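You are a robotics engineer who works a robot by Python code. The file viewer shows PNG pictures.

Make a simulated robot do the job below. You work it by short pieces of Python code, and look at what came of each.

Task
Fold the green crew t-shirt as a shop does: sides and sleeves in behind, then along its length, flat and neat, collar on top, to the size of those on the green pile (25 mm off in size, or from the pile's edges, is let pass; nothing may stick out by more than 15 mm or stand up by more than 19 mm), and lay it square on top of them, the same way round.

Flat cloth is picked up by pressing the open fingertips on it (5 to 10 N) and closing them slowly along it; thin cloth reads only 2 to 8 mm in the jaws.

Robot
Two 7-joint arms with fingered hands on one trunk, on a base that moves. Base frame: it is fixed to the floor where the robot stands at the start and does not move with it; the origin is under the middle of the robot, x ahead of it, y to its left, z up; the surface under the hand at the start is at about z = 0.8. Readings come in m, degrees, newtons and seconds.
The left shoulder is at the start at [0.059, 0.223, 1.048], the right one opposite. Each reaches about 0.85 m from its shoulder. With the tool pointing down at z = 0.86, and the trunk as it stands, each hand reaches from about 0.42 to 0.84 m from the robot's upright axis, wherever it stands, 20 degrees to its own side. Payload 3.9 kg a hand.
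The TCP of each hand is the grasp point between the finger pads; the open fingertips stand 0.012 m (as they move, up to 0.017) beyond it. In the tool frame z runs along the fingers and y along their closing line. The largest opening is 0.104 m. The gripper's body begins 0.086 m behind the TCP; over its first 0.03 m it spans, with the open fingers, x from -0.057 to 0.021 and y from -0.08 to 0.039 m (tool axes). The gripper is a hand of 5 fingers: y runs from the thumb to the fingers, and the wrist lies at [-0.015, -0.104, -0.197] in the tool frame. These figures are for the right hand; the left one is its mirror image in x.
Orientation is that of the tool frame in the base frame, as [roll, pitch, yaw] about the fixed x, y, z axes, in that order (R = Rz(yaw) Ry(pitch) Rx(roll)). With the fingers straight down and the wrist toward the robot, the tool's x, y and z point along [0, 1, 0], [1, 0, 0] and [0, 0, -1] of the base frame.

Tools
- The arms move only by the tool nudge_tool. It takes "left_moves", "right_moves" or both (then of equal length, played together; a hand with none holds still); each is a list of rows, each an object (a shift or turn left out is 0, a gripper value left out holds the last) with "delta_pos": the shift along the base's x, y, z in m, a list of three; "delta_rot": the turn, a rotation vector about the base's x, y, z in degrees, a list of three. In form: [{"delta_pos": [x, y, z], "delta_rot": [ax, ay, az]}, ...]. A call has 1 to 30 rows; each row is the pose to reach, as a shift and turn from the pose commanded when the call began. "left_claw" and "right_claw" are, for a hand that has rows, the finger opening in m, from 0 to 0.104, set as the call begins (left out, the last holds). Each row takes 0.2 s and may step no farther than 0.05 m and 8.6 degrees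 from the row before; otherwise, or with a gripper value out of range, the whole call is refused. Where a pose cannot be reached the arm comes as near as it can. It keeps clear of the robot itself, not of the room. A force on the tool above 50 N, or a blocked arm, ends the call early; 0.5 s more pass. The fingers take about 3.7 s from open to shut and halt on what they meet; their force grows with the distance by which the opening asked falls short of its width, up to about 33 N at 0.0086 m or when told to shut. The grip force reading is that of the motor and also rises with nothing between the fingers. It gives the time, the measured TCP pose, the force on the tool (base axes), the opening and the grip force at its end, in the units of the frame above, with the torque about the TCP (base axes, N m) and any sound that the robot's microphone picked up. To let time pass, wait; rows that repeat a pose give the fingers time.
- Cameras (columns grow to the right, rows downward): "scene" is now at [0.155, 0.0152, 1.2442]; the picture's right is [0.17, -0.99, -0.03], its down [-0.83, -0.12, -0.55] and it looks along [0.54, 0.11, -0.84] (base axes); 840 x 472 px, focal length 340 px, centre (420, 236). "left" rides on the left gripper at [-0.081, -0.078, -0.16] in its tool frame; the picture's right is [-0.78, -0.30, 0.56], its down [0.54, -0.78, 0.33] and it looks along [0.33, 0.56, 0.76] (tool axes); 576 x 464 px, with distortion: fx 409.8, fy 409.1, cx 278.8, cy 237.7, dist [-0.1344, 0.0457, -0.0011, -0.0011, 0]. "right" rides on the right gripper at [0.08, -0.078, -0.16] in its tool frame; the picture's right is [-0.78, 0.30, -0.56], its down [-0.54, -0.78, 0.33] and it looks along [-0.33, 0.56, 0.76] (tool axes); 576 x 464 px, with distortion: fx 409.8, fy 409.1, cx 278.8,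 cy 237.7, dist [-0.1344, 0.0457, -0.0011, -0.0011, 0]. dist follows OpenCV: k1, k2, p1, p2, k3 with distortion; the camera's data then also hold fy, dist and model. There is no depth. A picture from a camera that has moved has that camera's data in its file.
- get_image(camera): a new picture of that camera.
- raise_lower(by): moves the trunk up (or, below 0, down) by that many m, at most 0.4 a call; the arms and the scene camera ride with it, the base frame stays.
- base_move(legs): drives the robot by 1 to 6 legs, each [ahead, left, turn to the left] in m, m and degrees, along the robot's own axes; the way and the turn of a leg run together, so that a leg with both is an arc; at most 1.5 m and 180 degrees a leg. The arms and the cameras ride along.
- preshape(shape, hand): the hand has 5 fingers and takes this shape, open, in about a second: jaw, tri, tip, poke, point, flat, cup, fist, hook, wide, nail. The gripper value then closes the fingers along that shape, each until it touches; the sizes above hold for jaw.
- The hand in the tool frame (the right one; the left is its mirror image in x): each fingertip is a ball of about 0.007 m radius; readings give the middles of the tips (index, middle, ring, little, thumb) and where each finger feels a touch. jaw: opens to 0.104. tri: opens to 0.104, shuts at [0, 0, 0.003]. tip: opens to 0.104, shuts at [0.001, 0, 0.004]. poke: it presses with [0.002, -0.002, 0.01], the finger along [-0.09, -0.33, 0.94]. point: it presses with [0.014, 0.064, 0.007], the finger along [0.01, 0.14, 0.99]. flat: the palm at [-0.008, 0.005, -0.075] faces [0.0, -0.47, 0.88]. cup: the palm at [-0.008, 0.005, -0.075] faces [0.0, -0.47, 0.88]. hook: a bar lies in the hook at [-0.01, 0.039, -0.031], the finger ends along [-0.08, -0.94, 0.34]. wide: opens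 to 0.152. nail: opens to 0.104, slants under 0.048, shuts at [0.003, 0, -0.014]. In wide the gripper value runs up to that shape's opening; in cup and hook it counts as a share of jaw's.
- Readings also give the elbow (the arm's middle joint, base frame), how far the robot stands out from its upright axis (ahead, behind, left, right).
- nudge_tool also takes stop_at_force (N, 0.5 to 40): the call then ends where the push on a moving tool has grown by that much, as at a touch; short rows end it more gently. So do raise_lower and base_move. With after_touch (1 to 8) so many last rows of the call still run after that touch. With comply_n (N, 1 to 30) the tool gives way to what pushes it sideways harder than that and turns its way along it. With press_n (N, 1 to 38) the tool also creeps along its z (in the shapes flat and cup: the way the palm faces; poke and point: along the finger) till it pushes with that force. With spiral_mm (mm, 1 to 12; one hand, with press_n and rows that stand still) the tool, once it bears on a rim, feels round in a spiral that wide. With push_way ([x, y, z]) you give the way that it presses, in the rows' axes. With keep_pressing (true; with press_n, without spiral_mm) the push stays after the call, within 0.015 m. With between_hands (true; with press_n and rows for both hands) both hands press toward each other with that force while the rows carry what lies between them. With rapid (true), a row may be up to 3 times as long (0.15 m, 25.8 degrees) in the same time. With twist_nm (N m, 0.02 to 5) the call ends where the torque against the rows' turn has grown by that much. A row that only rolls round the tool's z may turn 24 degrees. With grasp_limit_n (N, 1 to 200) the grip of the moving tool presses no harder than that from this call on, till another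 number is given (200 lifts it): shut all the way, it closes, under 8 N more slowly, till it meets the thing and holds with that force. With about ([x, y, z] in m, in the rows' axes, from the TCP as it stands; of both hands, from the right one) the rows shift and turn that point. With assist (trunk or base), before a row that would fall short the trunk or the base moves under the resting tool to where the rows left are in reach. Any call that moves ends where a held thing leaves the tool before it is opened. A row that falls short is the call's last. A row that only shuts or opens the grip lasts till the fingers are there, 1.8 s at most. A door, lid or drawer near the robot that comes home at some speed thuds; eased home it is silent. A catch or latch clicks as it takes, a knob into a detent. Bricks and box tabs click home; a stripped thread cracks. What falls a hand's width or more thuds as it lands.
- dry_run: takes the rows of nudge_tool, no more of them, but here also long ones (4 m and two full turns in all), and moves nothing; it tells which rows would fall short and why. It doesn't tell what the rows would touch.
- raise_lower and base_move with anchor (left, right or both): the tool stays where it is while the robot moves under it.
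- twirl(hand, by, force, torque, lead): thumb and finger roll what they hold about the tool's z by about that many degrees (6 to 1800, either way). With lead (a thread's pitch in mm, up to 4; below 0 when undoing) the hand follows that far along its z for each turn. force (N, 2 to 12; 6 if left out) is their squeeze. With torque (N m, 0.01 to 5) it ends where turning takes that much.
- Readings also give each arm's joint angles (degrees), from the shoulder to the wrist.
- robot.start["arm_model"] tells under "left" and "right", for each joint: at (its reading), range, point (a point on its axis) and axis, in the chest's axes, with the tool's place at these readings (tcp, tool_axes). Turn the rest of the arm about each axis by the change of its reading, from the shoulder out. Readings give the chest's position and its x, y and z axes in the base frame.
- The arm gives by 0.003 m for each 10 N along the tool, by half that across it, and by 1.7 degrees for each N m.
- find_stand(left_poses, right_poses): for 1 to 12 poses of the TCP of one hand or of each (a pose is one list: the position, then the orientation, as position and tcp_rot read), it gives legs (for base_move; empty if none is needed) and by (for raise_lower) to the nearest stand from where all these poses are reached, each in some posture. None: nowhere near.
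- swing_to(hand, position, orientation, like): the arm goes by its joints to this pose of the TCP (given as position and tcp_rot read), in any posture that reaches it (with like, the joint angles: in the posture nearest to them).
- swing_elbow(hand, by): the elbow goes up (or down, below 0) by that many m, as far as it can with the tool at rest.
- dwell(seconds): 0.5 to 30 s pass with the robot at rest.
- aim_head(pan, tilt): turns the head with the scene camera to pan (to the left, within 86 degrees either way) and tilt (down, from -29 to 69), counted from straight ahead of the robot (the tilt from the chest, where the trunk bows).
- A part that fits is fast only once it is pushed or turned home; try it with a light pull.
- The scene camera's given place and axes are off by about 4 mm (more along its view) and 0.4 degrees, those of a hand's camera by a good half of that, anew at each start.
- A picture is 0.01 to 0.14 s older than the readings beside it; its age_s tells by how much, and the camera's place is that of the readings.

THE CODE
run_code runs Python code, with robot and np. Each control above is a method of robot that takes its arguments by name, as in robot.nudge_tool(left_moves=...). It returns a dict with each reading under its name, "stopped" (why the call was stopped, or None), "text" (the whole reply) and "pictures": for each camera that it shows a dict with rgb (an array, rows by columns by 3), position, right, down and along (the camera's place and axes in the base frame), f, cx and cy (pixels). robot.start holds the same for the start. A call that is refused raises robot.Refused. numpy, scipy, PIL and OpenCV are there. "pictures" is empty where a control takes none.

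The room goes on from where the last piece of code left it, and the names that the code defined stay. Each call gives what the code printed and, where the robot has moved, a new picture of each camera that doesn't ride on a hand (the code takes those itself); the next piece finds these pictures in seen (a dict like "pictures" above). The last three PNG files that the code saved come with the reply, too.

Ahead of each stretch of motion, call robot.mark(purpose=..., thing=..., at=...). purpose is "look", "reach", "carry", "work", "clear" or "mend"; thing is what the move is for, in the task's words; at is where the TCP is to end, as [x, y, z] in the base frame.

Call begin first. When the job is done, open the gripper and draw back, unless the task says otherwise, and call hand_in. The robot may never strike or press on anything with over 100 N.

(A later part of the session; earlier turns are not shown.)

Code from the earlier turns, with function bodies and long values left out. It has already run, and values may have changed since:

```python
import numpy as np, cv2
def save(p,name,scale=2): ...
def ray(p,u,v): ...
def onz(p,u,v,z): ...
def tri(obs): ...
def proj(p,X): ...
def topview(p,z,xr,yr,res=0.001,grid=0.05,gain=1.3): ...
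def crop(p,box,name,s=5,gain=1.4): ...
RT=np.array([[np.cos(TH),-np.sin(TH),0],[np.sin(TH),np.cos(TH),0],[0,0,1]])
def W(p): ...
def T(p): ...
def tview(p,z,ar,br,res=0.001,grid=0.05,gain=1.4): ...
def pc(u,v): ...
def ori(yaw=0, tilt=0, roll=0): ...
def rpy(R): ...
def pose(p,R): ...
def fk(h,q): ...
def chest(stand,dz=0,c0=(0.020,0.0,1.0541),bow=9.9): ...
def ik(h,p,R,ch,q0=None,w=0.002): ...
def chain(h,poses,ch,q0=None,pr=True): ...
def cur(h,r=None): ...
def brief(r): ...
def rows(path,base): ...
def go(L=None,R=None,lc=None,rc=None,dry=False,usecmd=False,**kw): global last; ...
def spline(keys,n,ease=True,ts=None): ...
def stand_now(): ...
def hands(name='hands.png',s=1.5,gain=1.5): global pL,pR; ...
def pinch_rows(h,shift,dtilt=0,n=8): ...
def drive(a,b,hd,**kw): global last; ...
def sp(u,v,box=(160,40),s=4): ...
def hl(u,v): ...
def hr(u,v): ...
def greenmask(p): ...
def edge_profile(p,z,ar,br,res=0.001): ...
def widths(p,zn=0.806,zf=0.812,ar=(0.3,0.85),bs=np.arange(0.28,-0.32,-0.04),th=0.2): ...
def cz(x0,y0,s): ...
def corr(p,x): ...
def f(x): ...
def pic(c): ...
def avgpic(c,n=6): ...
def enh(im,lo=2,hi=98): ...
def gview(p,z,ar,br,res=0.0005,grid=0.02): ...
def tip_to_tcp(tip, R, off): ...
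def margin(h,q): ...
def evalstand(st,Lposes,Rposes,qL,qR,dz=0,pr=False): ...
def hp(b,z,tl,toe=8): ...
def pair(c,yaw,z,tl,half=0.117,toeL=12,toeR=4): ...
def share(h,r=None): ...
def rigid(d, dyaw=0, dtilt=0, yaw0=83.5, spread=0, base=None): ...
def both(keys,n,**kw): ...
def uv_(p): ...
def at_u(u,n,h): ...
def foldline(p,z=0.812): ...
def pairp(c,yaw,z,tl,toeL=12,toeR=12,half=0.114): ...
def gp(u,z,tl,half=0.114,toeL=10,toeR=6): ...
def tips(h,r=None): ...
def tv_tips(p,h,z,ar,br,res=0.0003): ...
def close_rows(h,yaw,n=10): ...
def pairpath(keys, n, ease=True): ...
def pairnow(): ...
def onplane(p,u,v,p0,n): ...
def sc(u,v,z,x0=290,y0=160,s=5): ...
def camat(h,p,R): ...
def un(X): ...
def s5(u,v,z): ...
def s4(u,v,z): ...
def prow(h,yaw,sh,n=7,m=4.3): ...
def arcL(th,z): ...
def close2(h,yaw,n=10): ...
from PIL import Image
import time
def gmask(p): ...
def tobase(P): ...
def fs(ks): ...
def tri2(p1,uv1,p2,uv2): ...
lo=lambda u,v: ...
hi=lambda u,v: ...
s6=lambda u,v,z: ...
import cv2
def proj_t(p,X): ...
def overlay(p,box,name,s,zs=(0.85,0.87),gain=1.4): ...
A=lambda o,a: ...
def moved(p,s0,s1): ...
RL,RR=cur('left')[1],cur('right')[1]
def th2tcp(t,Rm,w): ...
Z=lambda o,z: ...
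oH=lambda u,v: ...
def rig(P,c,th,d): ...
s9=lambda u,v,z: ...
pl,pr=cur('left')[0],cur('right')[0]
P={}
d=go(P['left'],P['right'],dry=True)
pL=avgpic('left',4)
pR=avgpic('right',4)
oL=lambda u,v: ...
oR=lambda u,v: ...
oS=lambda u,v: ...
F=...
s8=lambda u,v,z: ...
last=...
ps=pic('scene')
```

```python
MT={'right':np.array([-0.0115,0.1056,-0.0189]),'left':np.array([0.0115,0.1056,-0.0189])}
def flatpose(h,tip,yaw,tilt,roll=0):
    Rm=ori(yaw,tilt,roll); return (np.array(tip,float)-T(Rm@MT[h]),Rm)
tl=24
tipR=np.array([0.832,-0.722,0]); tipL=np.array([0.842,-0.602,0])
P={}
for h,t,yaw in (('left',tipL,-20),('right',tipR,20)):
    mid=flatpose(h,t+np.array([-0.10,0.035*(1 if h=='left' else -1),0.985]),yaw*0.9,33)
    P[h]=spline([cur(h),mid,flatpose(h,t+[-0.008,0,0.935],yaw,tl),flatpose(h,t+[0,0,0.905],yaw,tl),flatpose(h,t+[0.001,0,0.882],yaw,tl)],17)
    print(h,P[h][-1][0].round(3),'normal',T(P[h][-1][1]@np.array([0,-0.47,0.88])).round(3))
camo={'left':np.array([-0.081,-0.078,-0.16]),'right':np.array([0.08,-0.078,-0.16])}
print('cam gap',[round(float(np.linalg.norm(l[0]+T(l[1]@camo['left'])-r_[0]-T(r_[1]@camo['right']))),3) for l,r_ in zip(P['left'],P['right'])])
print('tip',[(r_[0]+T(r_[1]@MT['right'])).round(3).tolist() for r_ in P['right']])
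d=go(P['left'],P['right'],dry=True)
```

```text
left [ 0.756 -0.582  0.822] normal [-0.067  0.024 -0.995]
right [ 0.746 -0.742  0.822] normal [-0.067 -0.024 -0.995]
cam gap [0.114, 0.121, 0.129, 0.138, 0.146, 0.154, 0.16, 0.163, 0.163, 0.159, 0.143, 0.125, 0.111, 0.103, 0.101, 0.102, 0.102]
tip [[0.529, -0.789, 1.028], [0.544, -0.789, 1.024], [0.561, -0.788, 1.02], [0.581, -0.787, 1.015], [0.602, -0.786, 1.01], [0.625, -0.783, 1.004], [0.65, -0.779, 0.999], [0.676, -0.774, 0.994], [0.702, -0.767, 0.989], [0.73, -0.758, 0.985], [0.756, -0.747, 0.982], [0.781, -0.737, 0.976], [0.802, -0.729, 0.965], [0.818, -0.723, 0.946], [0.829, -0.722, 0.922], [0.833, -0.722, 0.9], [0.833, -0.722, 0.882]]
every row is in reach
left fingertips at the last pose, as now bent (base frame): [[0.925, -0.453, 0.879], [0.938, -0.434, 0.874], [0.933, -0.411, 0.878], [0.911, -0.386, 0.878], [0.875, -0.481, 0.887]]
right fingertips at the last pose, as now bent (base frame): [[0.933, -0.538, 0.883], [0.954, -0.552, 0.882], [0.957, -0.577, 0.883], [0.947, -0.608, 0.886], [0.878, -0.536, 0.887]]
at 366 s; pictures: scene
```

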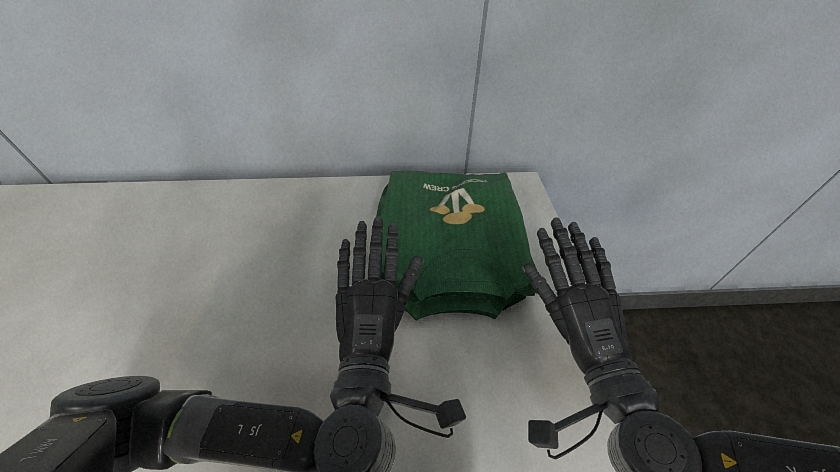

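```python
robot.mark(purpose='work',thing='green crew t-shirt',at=list(W(P['right'][-1][0])))
Pl=P['left']; Pr=P['right']
r=go(Pl,Pr)
print(tips('left').round(3)); print(tips('right').round(3))
if not r['stopped']:
    r=go([cur('left')]*7,[cur('right')]*7,press_n=8)
    print(tips('left').round(3)); print(tips('right').round(3))
    print([l for l in r['text'].split('\n') if 'touch' in l or 'press' in l])
ps=avgpic('scene',3); crop(ps,(320,140,600,350),'c.png',5); hands()
```

```text
t 370.1 stopped None
  left [ 0.7567 -0.5818  0.8213] yaw,tilt,roll [-20.   24.1   0.1] F [0.1 0.5 1.2] w 0.0 gf 0.1 q [ 65  20 -80  72  12 -38  64]
  right [ 0.7469 -0.7413  0.8212] yaw,tilt,roll [19.9 23.9 -0.2] F [ 0.1 -0.   1.8] w 0.0 gf 0.0 q [ 73  34 -94  75  20 -22  66]
  | left joints allow a turn about the tool's z of: [30.0, -100.0]
  | right joints allow a turn about the tool's z of: [140.0, -80.0]
[[ 0.827 -0.62   0.883]
 [ 0.844 -0.601  0.882]
 [ 0.842 -0.579  0.882]
 [ 0.826 -0.548  0.885]
 [ 0.773 -0.631  0.888]]
[[ 0.817 -0.704  0.881]
 [ 0.834 -0.722  0.881]
 [ 0.832 -0.745  0.882]
 [ 0.818 -0.774  0.885]
 [ 0.764 -0.692  0.886]]
t 372.2 stopped None
  left [ 0.7556 -0.5826  0.812 ] yaw,tilt,roll [-20.   24.5   0.1] F [0.3 0.7 4.7] w 0.0 gf 0.0 q [ 64  20 -79  70  10 -37  64]
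  right [ 0.7464 -0.742   0.8137] yaw,tilt,roll [20.  24.2 -0.3] F [ 0.1 -0.3  4.3] w 0.0959 gf 0.1 q [ 72  34 -93  74  18 -21  67]
  | left joints allow a turn about the tool's z of: [30.0, -100.0]
  | right joints allow a turn about the tool's z of: [130.0, -80.0]
[[ 0.823 -0.62   0.874]
 [ 0.842 -0.602  0.874]
 [ 0.841 -0.579  0.875]
 [ 0.825 -0.549  0.877]
 [ 0.772 -0.632  0.878]]
[[ 0.815 -0.705  0.876]
 [ 0.834 -0.721  0.876]
 [ 0.832 -0.746  0.877]
 [ 0.815 -0.775  0.878]
 [ 0.763 -0.693  0.88 ]]
[]
at 374 s; pictures: scene, c.png, hands.png
```

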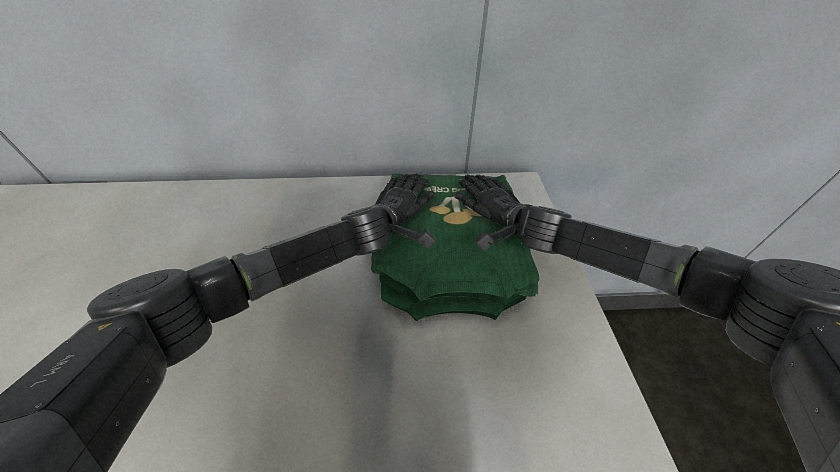

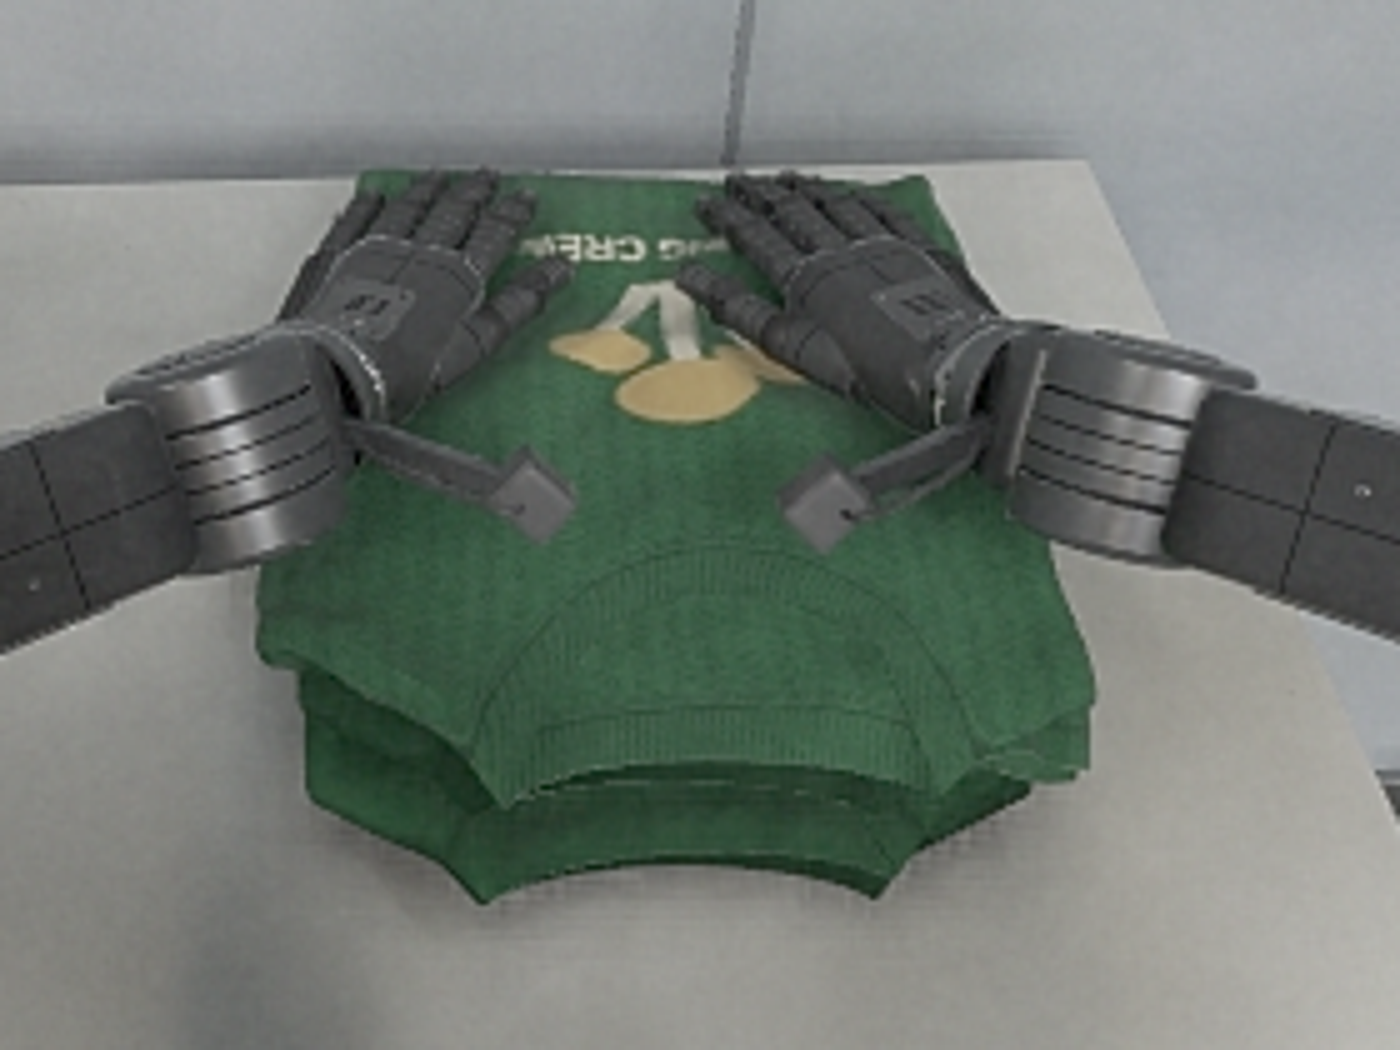

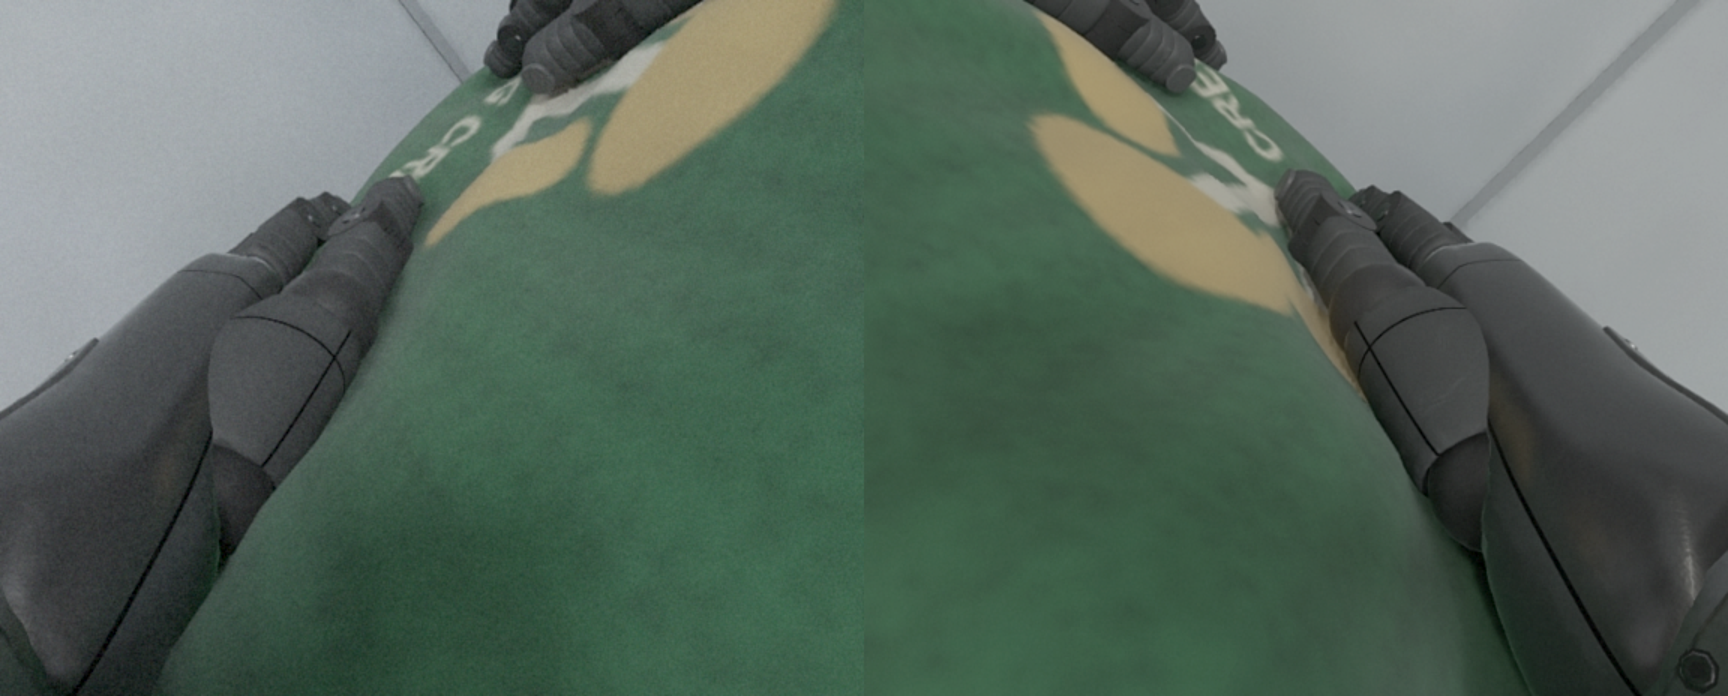

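```python
ps=avgpic('scene',10)
overlay(ps,(360,160,560,335),'cs.png',8,zs=(0.85,0.872),gain=1.8)
oS=lambda u,v:(ps,360+u/8-0.44,160+v/8-0.44)
m=gmask(ps)
for u in (393,397,401,432,440,448,456,492,498,504):
    v=np.where(m[160:200,u])[0].min()+160-0.5
    print(u,v,[T(onz(ps,u,v,z)).round(3)[:2].tolist() for z in (0.868,0.88)])
```

```text
393 174.5 [[0.856, -0.544], [0.839, -0.545]]
397 173.5 [[0.859, -0.554], [0.843, -0.555]]
401 174.5 [[0.855, -0.563], [0.839, -0.564]]
432 174.5 [[0.853, -0.638], [0.837, -0.637]]
440 175.5 [[0.849, -0.657], [0.833, -0.655]]
448 175.5 [[0.848, -0.676], [0.832, -0.674]]
456 175.5 [[0.848, -0.695], [0.832, -0.693]]
Traceback (most recent call last):
  File "code169", line 6, in <module>
    v=np.where(m[160:200,u])[0].min()+160-0.5
      ~~~~~~~~~~~~~~~~~~~~~~~~~~~~~^^
ValueError: zero-size array to reduction operation minimum which has no identity
at 374 s; pictures: cs.png
```

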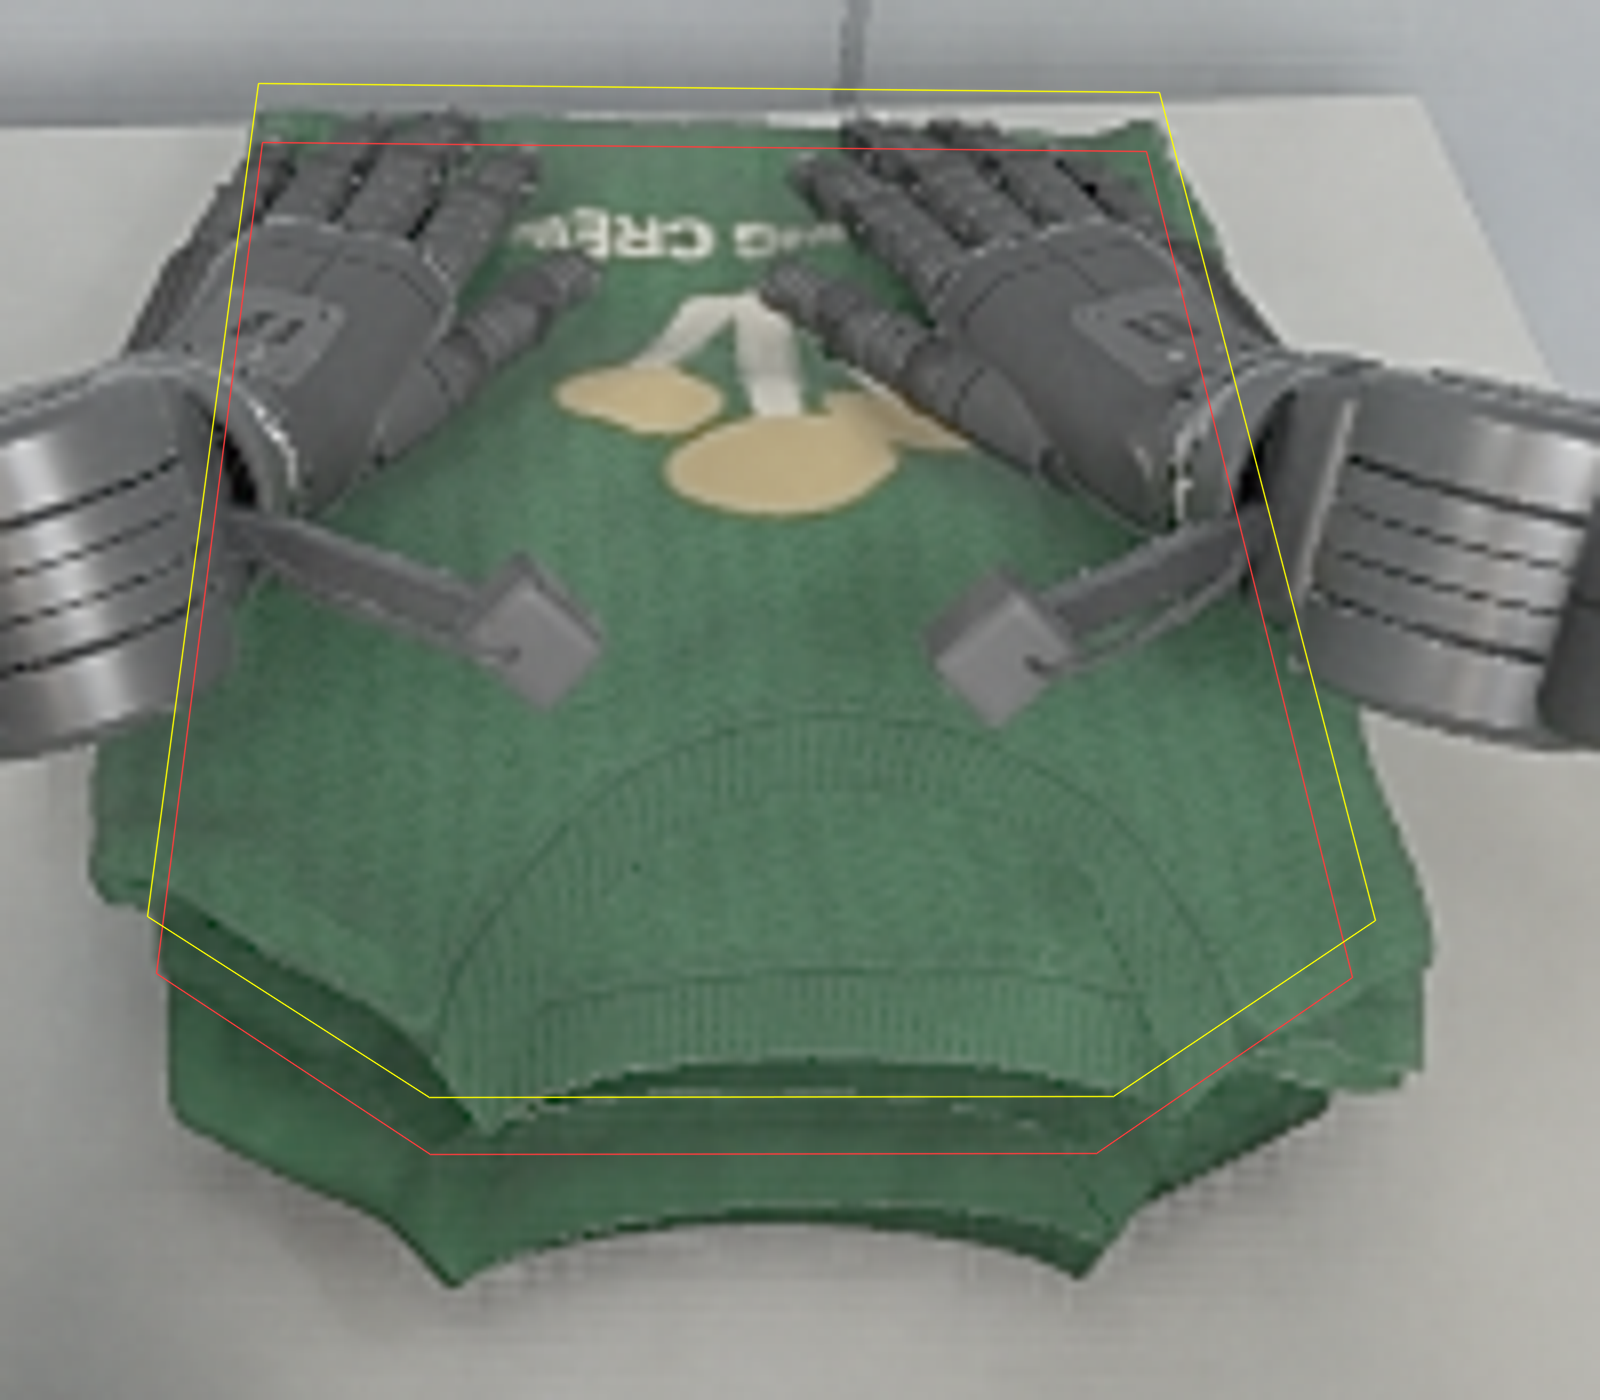

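```python
def tipnow(h): p,Rm=cur(h); return p+T(Rm@MT[h])
P={}
for h,s,t1,yaw in (('left',1,(0.88,-0.455,0.885),-60),('right',-1,(0.865,-0.875,0.885),60)):
    t0=tipnow(h); y0=-20*s
    P[h]=spline([cur(h),flatpose(h,t0+[0,0,0.022],y0,24),flatpose(h,t0+[0.003,0.012*s,0.055],y0-3*s,24),flatpose(h,0.5*(t0+np.array(t1))+[0,0,0.06],0.5*(y0+yaw),23),flatpose(h,np.array(t1)+[0,-0.015*s,0.025],yaw+4*s,22),flatpose(h,t1,yaw,22)],14)
    print(h,[(p+T(Rm@MT[h])).round(3).tolist() for p,Rm in P[h]])
d=go(P['left'],P['right'],dry=True)
```

```text
left [[0.842, -0.602, 0.891], [0.843, -0.599, 0.912], [0.846, -0.589, 0.929], [0.848, -0.578, 0.94], [0.851, -0.565, 0.945], [0.855, -0.55, 0.944], [0.859, -0.534, 0.94], [0.865, -0.519, 0.937], [0.871, -0.503, 0.933], [0.876, -0.49, 0.928], [0.879, -0.478, 0.92], [0.88, -0.469, 0.908], [0.88, -0.461, 0.896], [0.88, -0.455, 0.885]]
right [[0.833, -0.722, 0.893], [0.834, -0.726, 0.914], [0.837, -0.735, 0.931], [0.839, -0.747, 0.942], [0.842, -0.761, 0.946], [0.844, -0.776, 0.945], [0.848, -0.793, 0.941], [0.852, -0.809, 0.937], [0.857, -0.825, 0.934], [0.861, -0.839, 0.928], [0.864, -0.852, 0.92], [0.865, -0.861, 0.908], [0.865, -0.869, 0.896], [0.865, -0.875, 0.885]]
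left hand would fall short: row 12, 13, 14 (row 12: the arm is stretched; short by 0.017 m and 3.0 degrees; the last pose is in reach with the trunk moved by -0.2 m; with assist the robot looks for a place from which the rows are in reach)
right hand would fall short: row 10, 11, 12, 13, 14 (row 10: the arm is stretched; short by 0.021 m and 4.0 degrees; the last pose is in reach with the trunk moved by -0.2 m; with assist the robot looks for a place from which the rows are in reach)
left fingertips at the last pose, as now bent (base frame): [[0.924, -0.289, 0.884], [0.949, -0.282, 0.883], [0.96, -0.261, 0.883], [0.96, -0.228, 0.889], [0.874, -0.274, 0.89]]
right fingertips at the last pose, as now bent (base frame): [[0.988, -0.701, 0.885], [1.012, -0.697, 0.883], [1.03, -0.714, 0.884], [1.043, -0.745, 0.887], [0.946, -0.734, 0.89]]
at 374 s; pictures: scene
```

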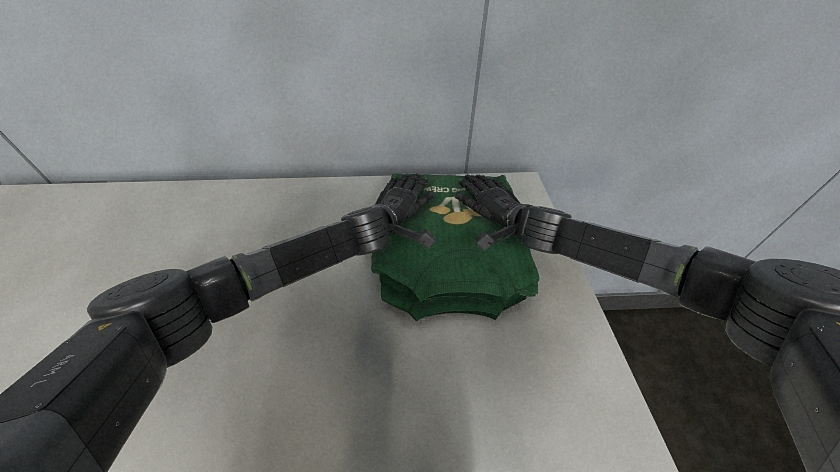

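```python
def sidepath(yl,yr,aL,aR):
    P={}
    for h,s,t1,yaw in (('left',1,(aL,-0.465,0.88),yl),('right',-1,(aR,-0.865,0.88),yr)):
        t0=tipnow(h); y0=-20*s
        P[h]=spline([cur(h),flatpose(h,t0+[0,0,0.022],y0,24),flatpose(h,t0+[0.0,0.012*s,0.052],y0-3*s,24),flatpose(h,0.5*(t0+np.array(t1))+[0,0,0.06],0.5*(y0+yaw),23),flatpose(h,np.array(t1)+[0,-0.015*s,0.025],yaw+3*s,22),flatpose(h,t1,yaw,22)],13)
    return P
for yl,yr,aL,aR in ((-45,45,0.85,0.83),(-45,45,0.83,0.815),(-50,50,0.83,0.80)):
    P=sidepath(yl,yr,aL,aR)
    Lx=P['left']+[flatpose('left',(aL-0.01,-0.49,0.85),yl,20),flatpose('left',(aL-0.02,-0.52,0.827),yl,18)]
    Rx=P['right']+[flatpose('right',(aR,-0.84,0.85),yr,22),flatpose('right',(aR,-0.81,0.847),yr,22)]
    print(yl,yr,aL,aR); r=robot.dry_run(left_moves=rows(Lx,cur('left')),right_moves=rows(Rx,cur('right'))); print([l for l in r['text'].split('\n') if 'fingertips' not in l])
```

```text
-45 45 0.85 0.83
['every row is in reach']
-45 45 0.83 0.815
['every row is in reach']
-50 50 0.83 0.8
['every row is in reach']
at 374 s; pictures: scene
```

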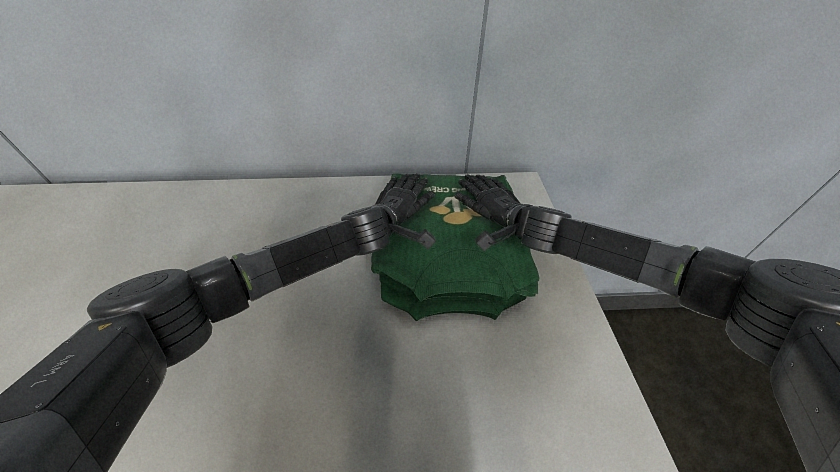

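```python
P=sidepath(-45,45,0.85,0.83)
robot.mark(purpose='mend',thing='green pile',at=list(W(P['right'][-1][0])))
go(P['left'],P['right'])
time.sleep(1.0)
ps=avgpic('scene',10); pL=avgpic('left',4); pR=avgpic('right',4)
crop(pL,(200,0,576,400),'cl.png',3,gain=1.8); crop(pR,(0,0,376,400),'cr.png',3,gain=1.8)
overlay(ps,(360,160,560,335),'cs.png',8,zs=(0.872,),gain=1.8)
print(T(pL['position']),T(pR['position']))
```

```text
t 378.4 stopped None
  left [ 0.777  -0.4084  0.8199] yaw,tilt,roll [-44.6  21.5  -0.3] F [0.3 0.4 0.4] w 0.0959 gf 0.1 q [ 67  35 -75  52 121 -30 -58]
  right [ 0.7571 -0.9211  0.8208] yaw,tilt,roll [45.1 21.8  0.3] F [ 0.  -0.3  0.7] w 0.0959 gf 0.0 q [  80   28 -129   18   19   55   81]
  | left joints allow a turn about the tool's z of: [20.0, -10.0]
  | right joints allow a turn about the tool's z of: [150.0, 0.0]
[ 0.6276 -0.3733  0.9401] [ 0.607  -0.958   0.9398]
at 378 s; pictures: scene, cl.png, cr.png, cs.png
```

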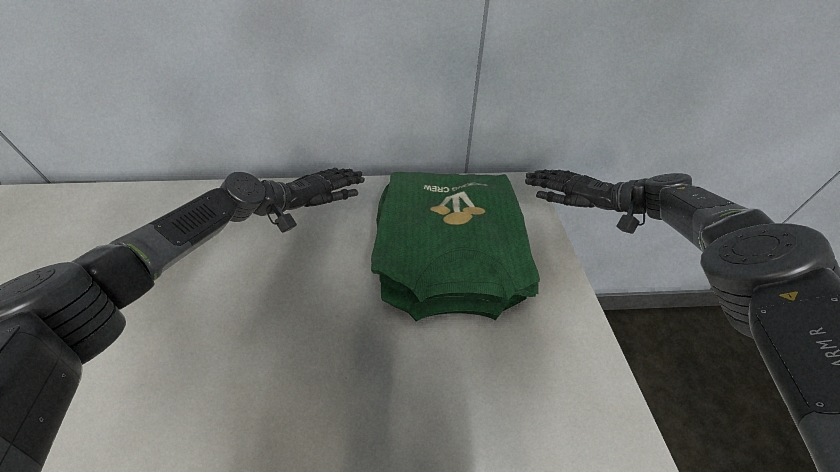

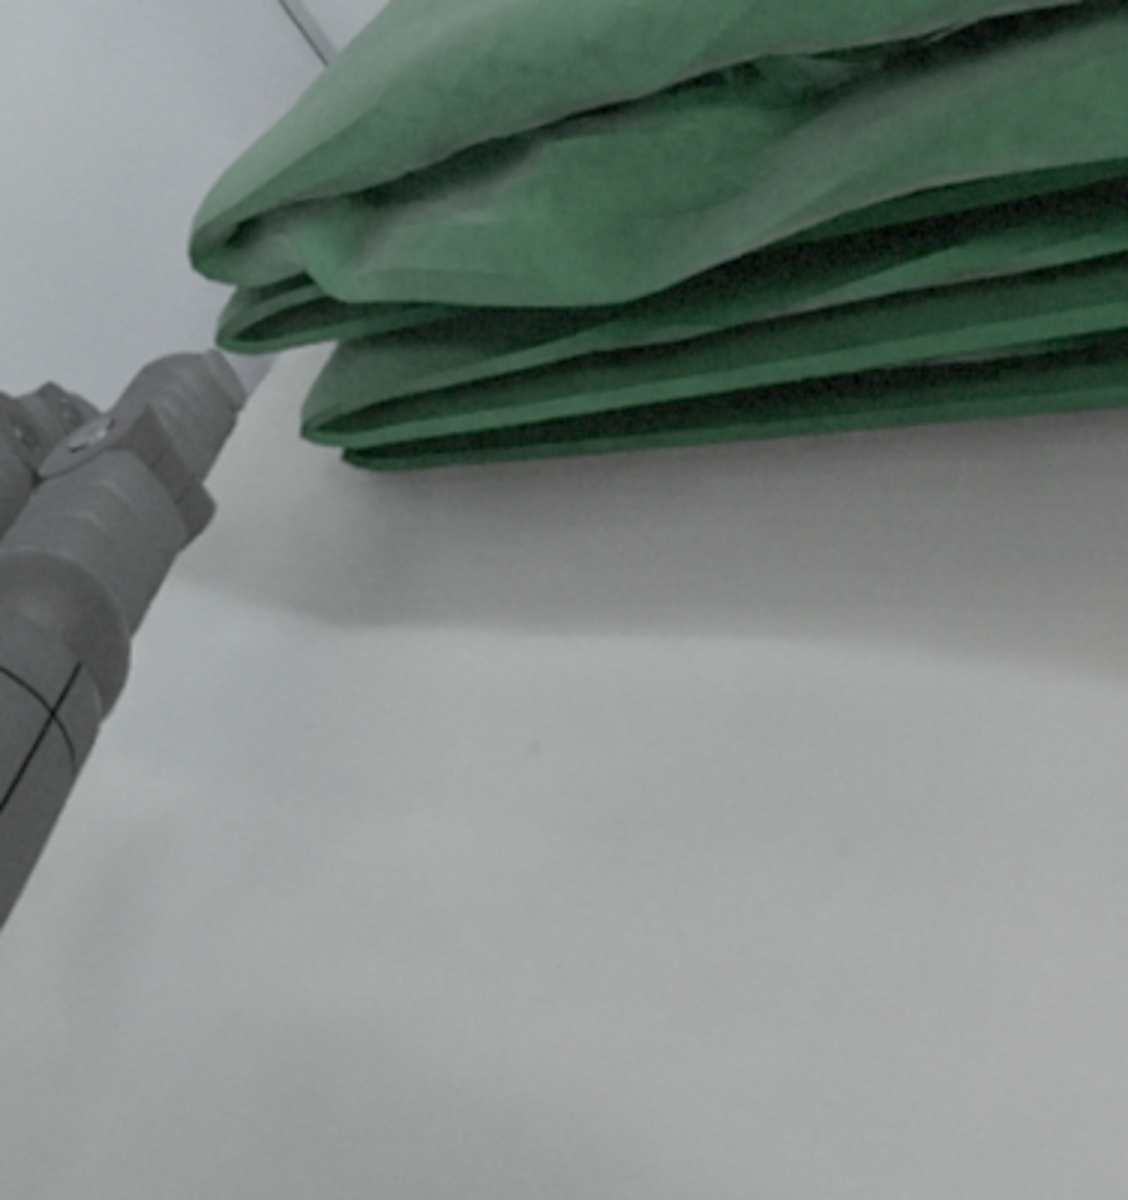

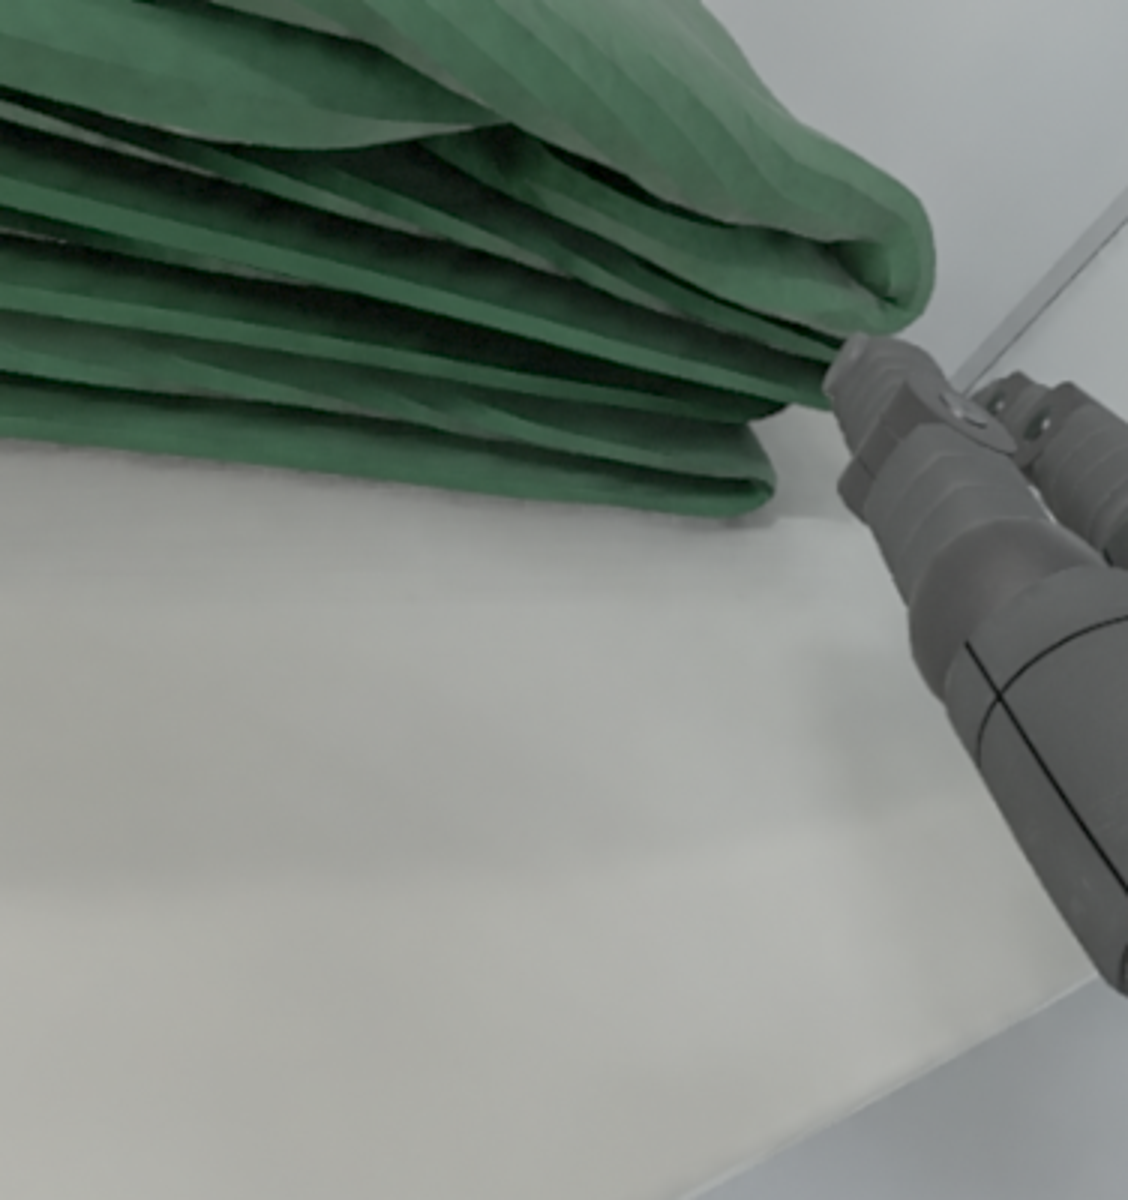

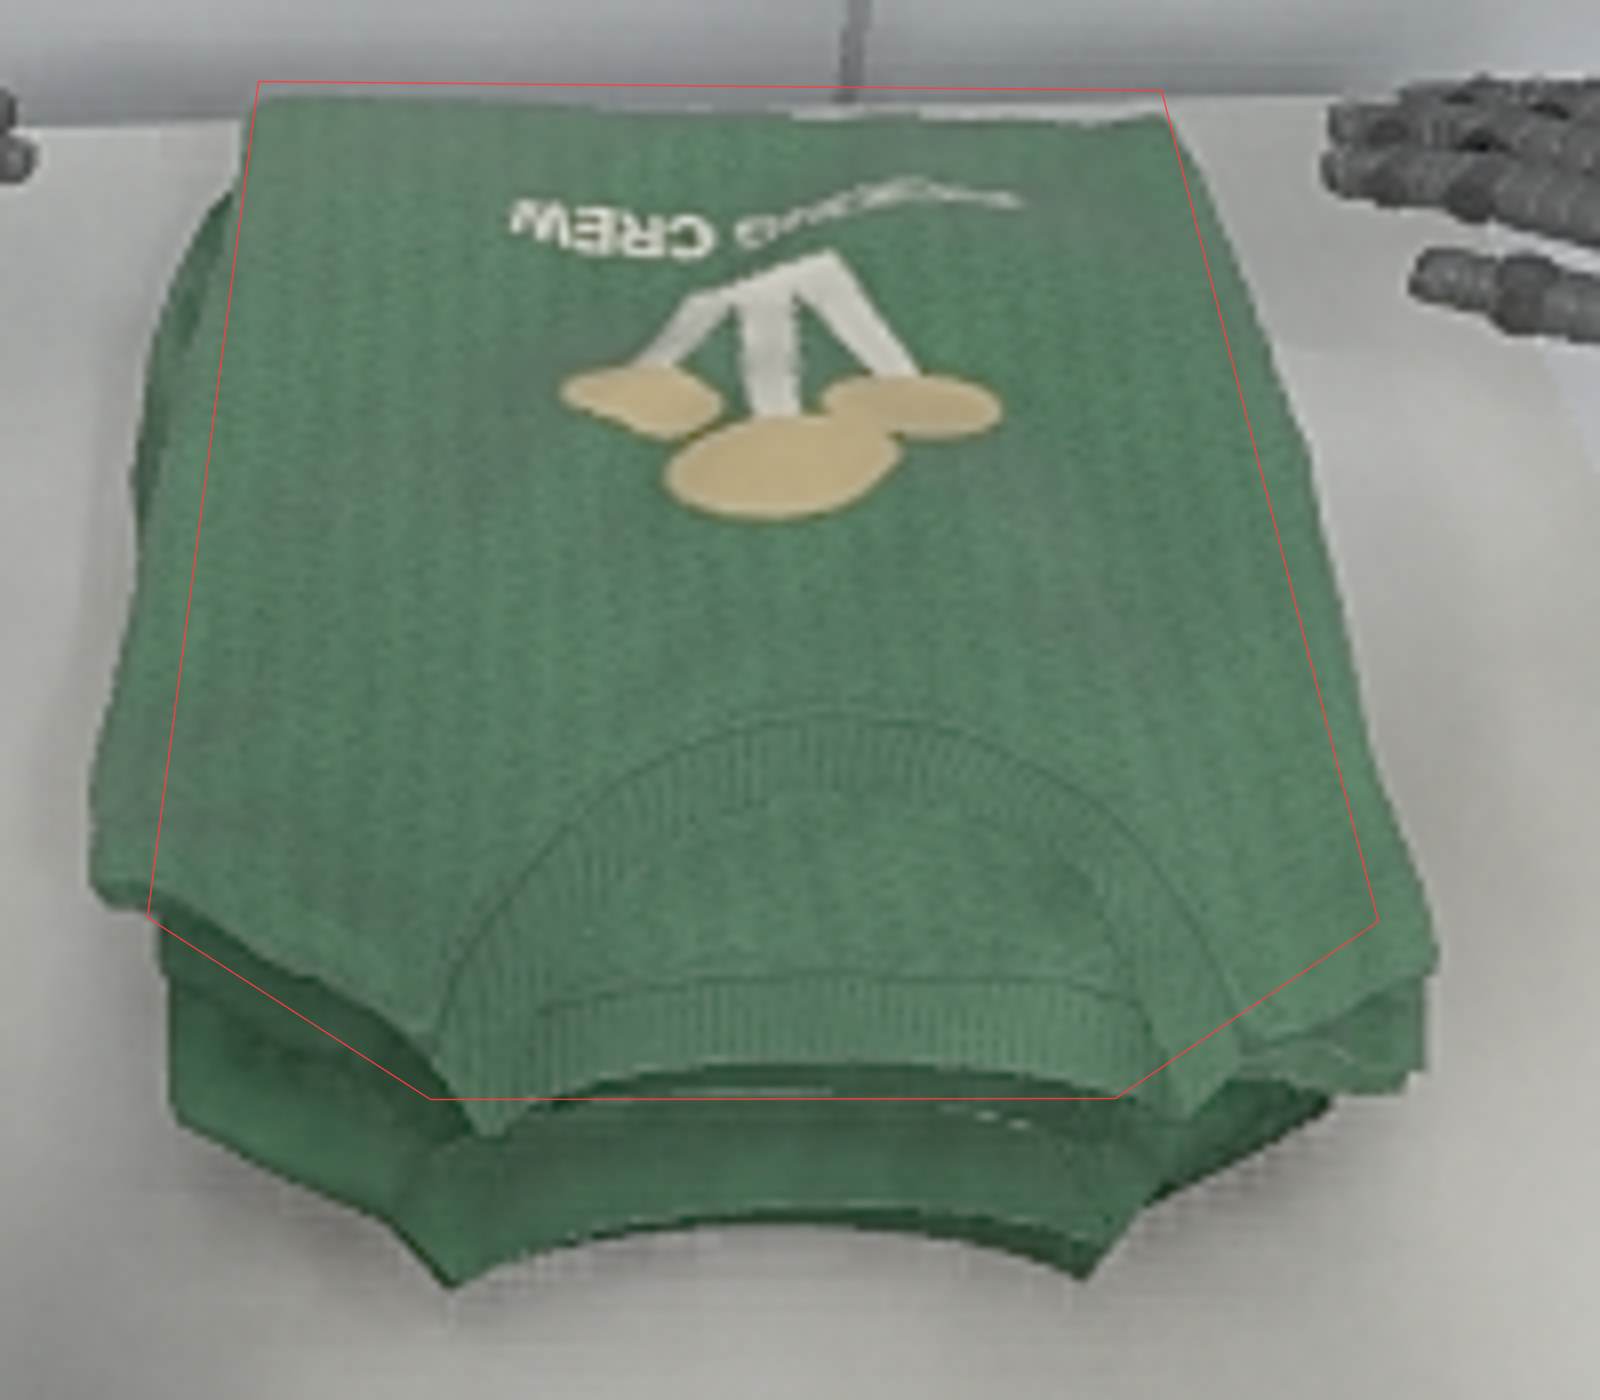

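```python
def sideview(p,bfun,ar,zr,res=0.0003,flip=False,gain=1.9):
    xs=np.arange(ar[0],ar[1],res); zs=np.arange(zr[1],zr[0],-res)
    if flip: xs=xs[::-1]
    Zg,Xg=np.meshgrid(zs,xs,indexing='ij')
    Pt=np.stack([Xg.ravel(),bfun(Xg.ravel()),Zg.ravel()],1)@RT.T
    uv=proj(p,Pt)
    im=cv2.remap(np.asarray(p['rgb']).astype(np.uint8),uv[:,0].reshape(Xg.shape).astype(np.float32),uv[:,1].reshape(Xg.shape).astype(np.float32),cv2.INTER_CUBIC)
    im=np.ascontiguousarray(np.clip(255*(im/255.)**(1/gain),0,255).astype(np.uint8)); ov=im.copy()
    for x in np.arange(np.ceil(ar[0]/0.02)*0.02,ar[1],0.02):
        c=int(np.argmin(abs(xs-x))); cv2.line(ov,(c,0),(c,im.shape[0]),(255,255,0),1); cv2.putText(im,f'{x:.2f}',(c+2,14),0,0.5,(255,0,0),1); cv2.putText(ov,f'{x:.2f}',(c+2,14),0,0.5,(255,0,0),1)
    for z in np.arange(np.ceil(zr[0]/0.01)*0.01,zr[1],0.01):
        r_=int(np.argmin(abs(zs-z))); cv2.line(ov,(0,r_),(im.shape[1],r_),(255,255,0),1); cv2.putText(im,f'{z:.2f}',(2,r_-2),0,0.5,(255,0,0),1); cv2.putText(ov,f'{z:.2f}',(2,r_-2),0,0.5,(255,0,0),1)
    return cv2.addWeighted(ov,0.3,im,0.7,0)
print(np.allclose(W(np.array([1.,2,3])),RT@np.array([1.,2,3])))
a=sideview(pL,lambda a:-0.525-(a-0.555)*0.052,(0.64,0.90),(0.785,0.925),res=0.0002,flip=True)
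b=sideview(pR,lambda a:-0.799-(a-0.547)*0.045,(0.64,0.90),(0.785,0.925),res=0.0002)
Image.fromarray(np.vstack([a,b])).save('side.png')
hands()
```

```text
True
at 378 s; pictures: side.png, hands.png
```

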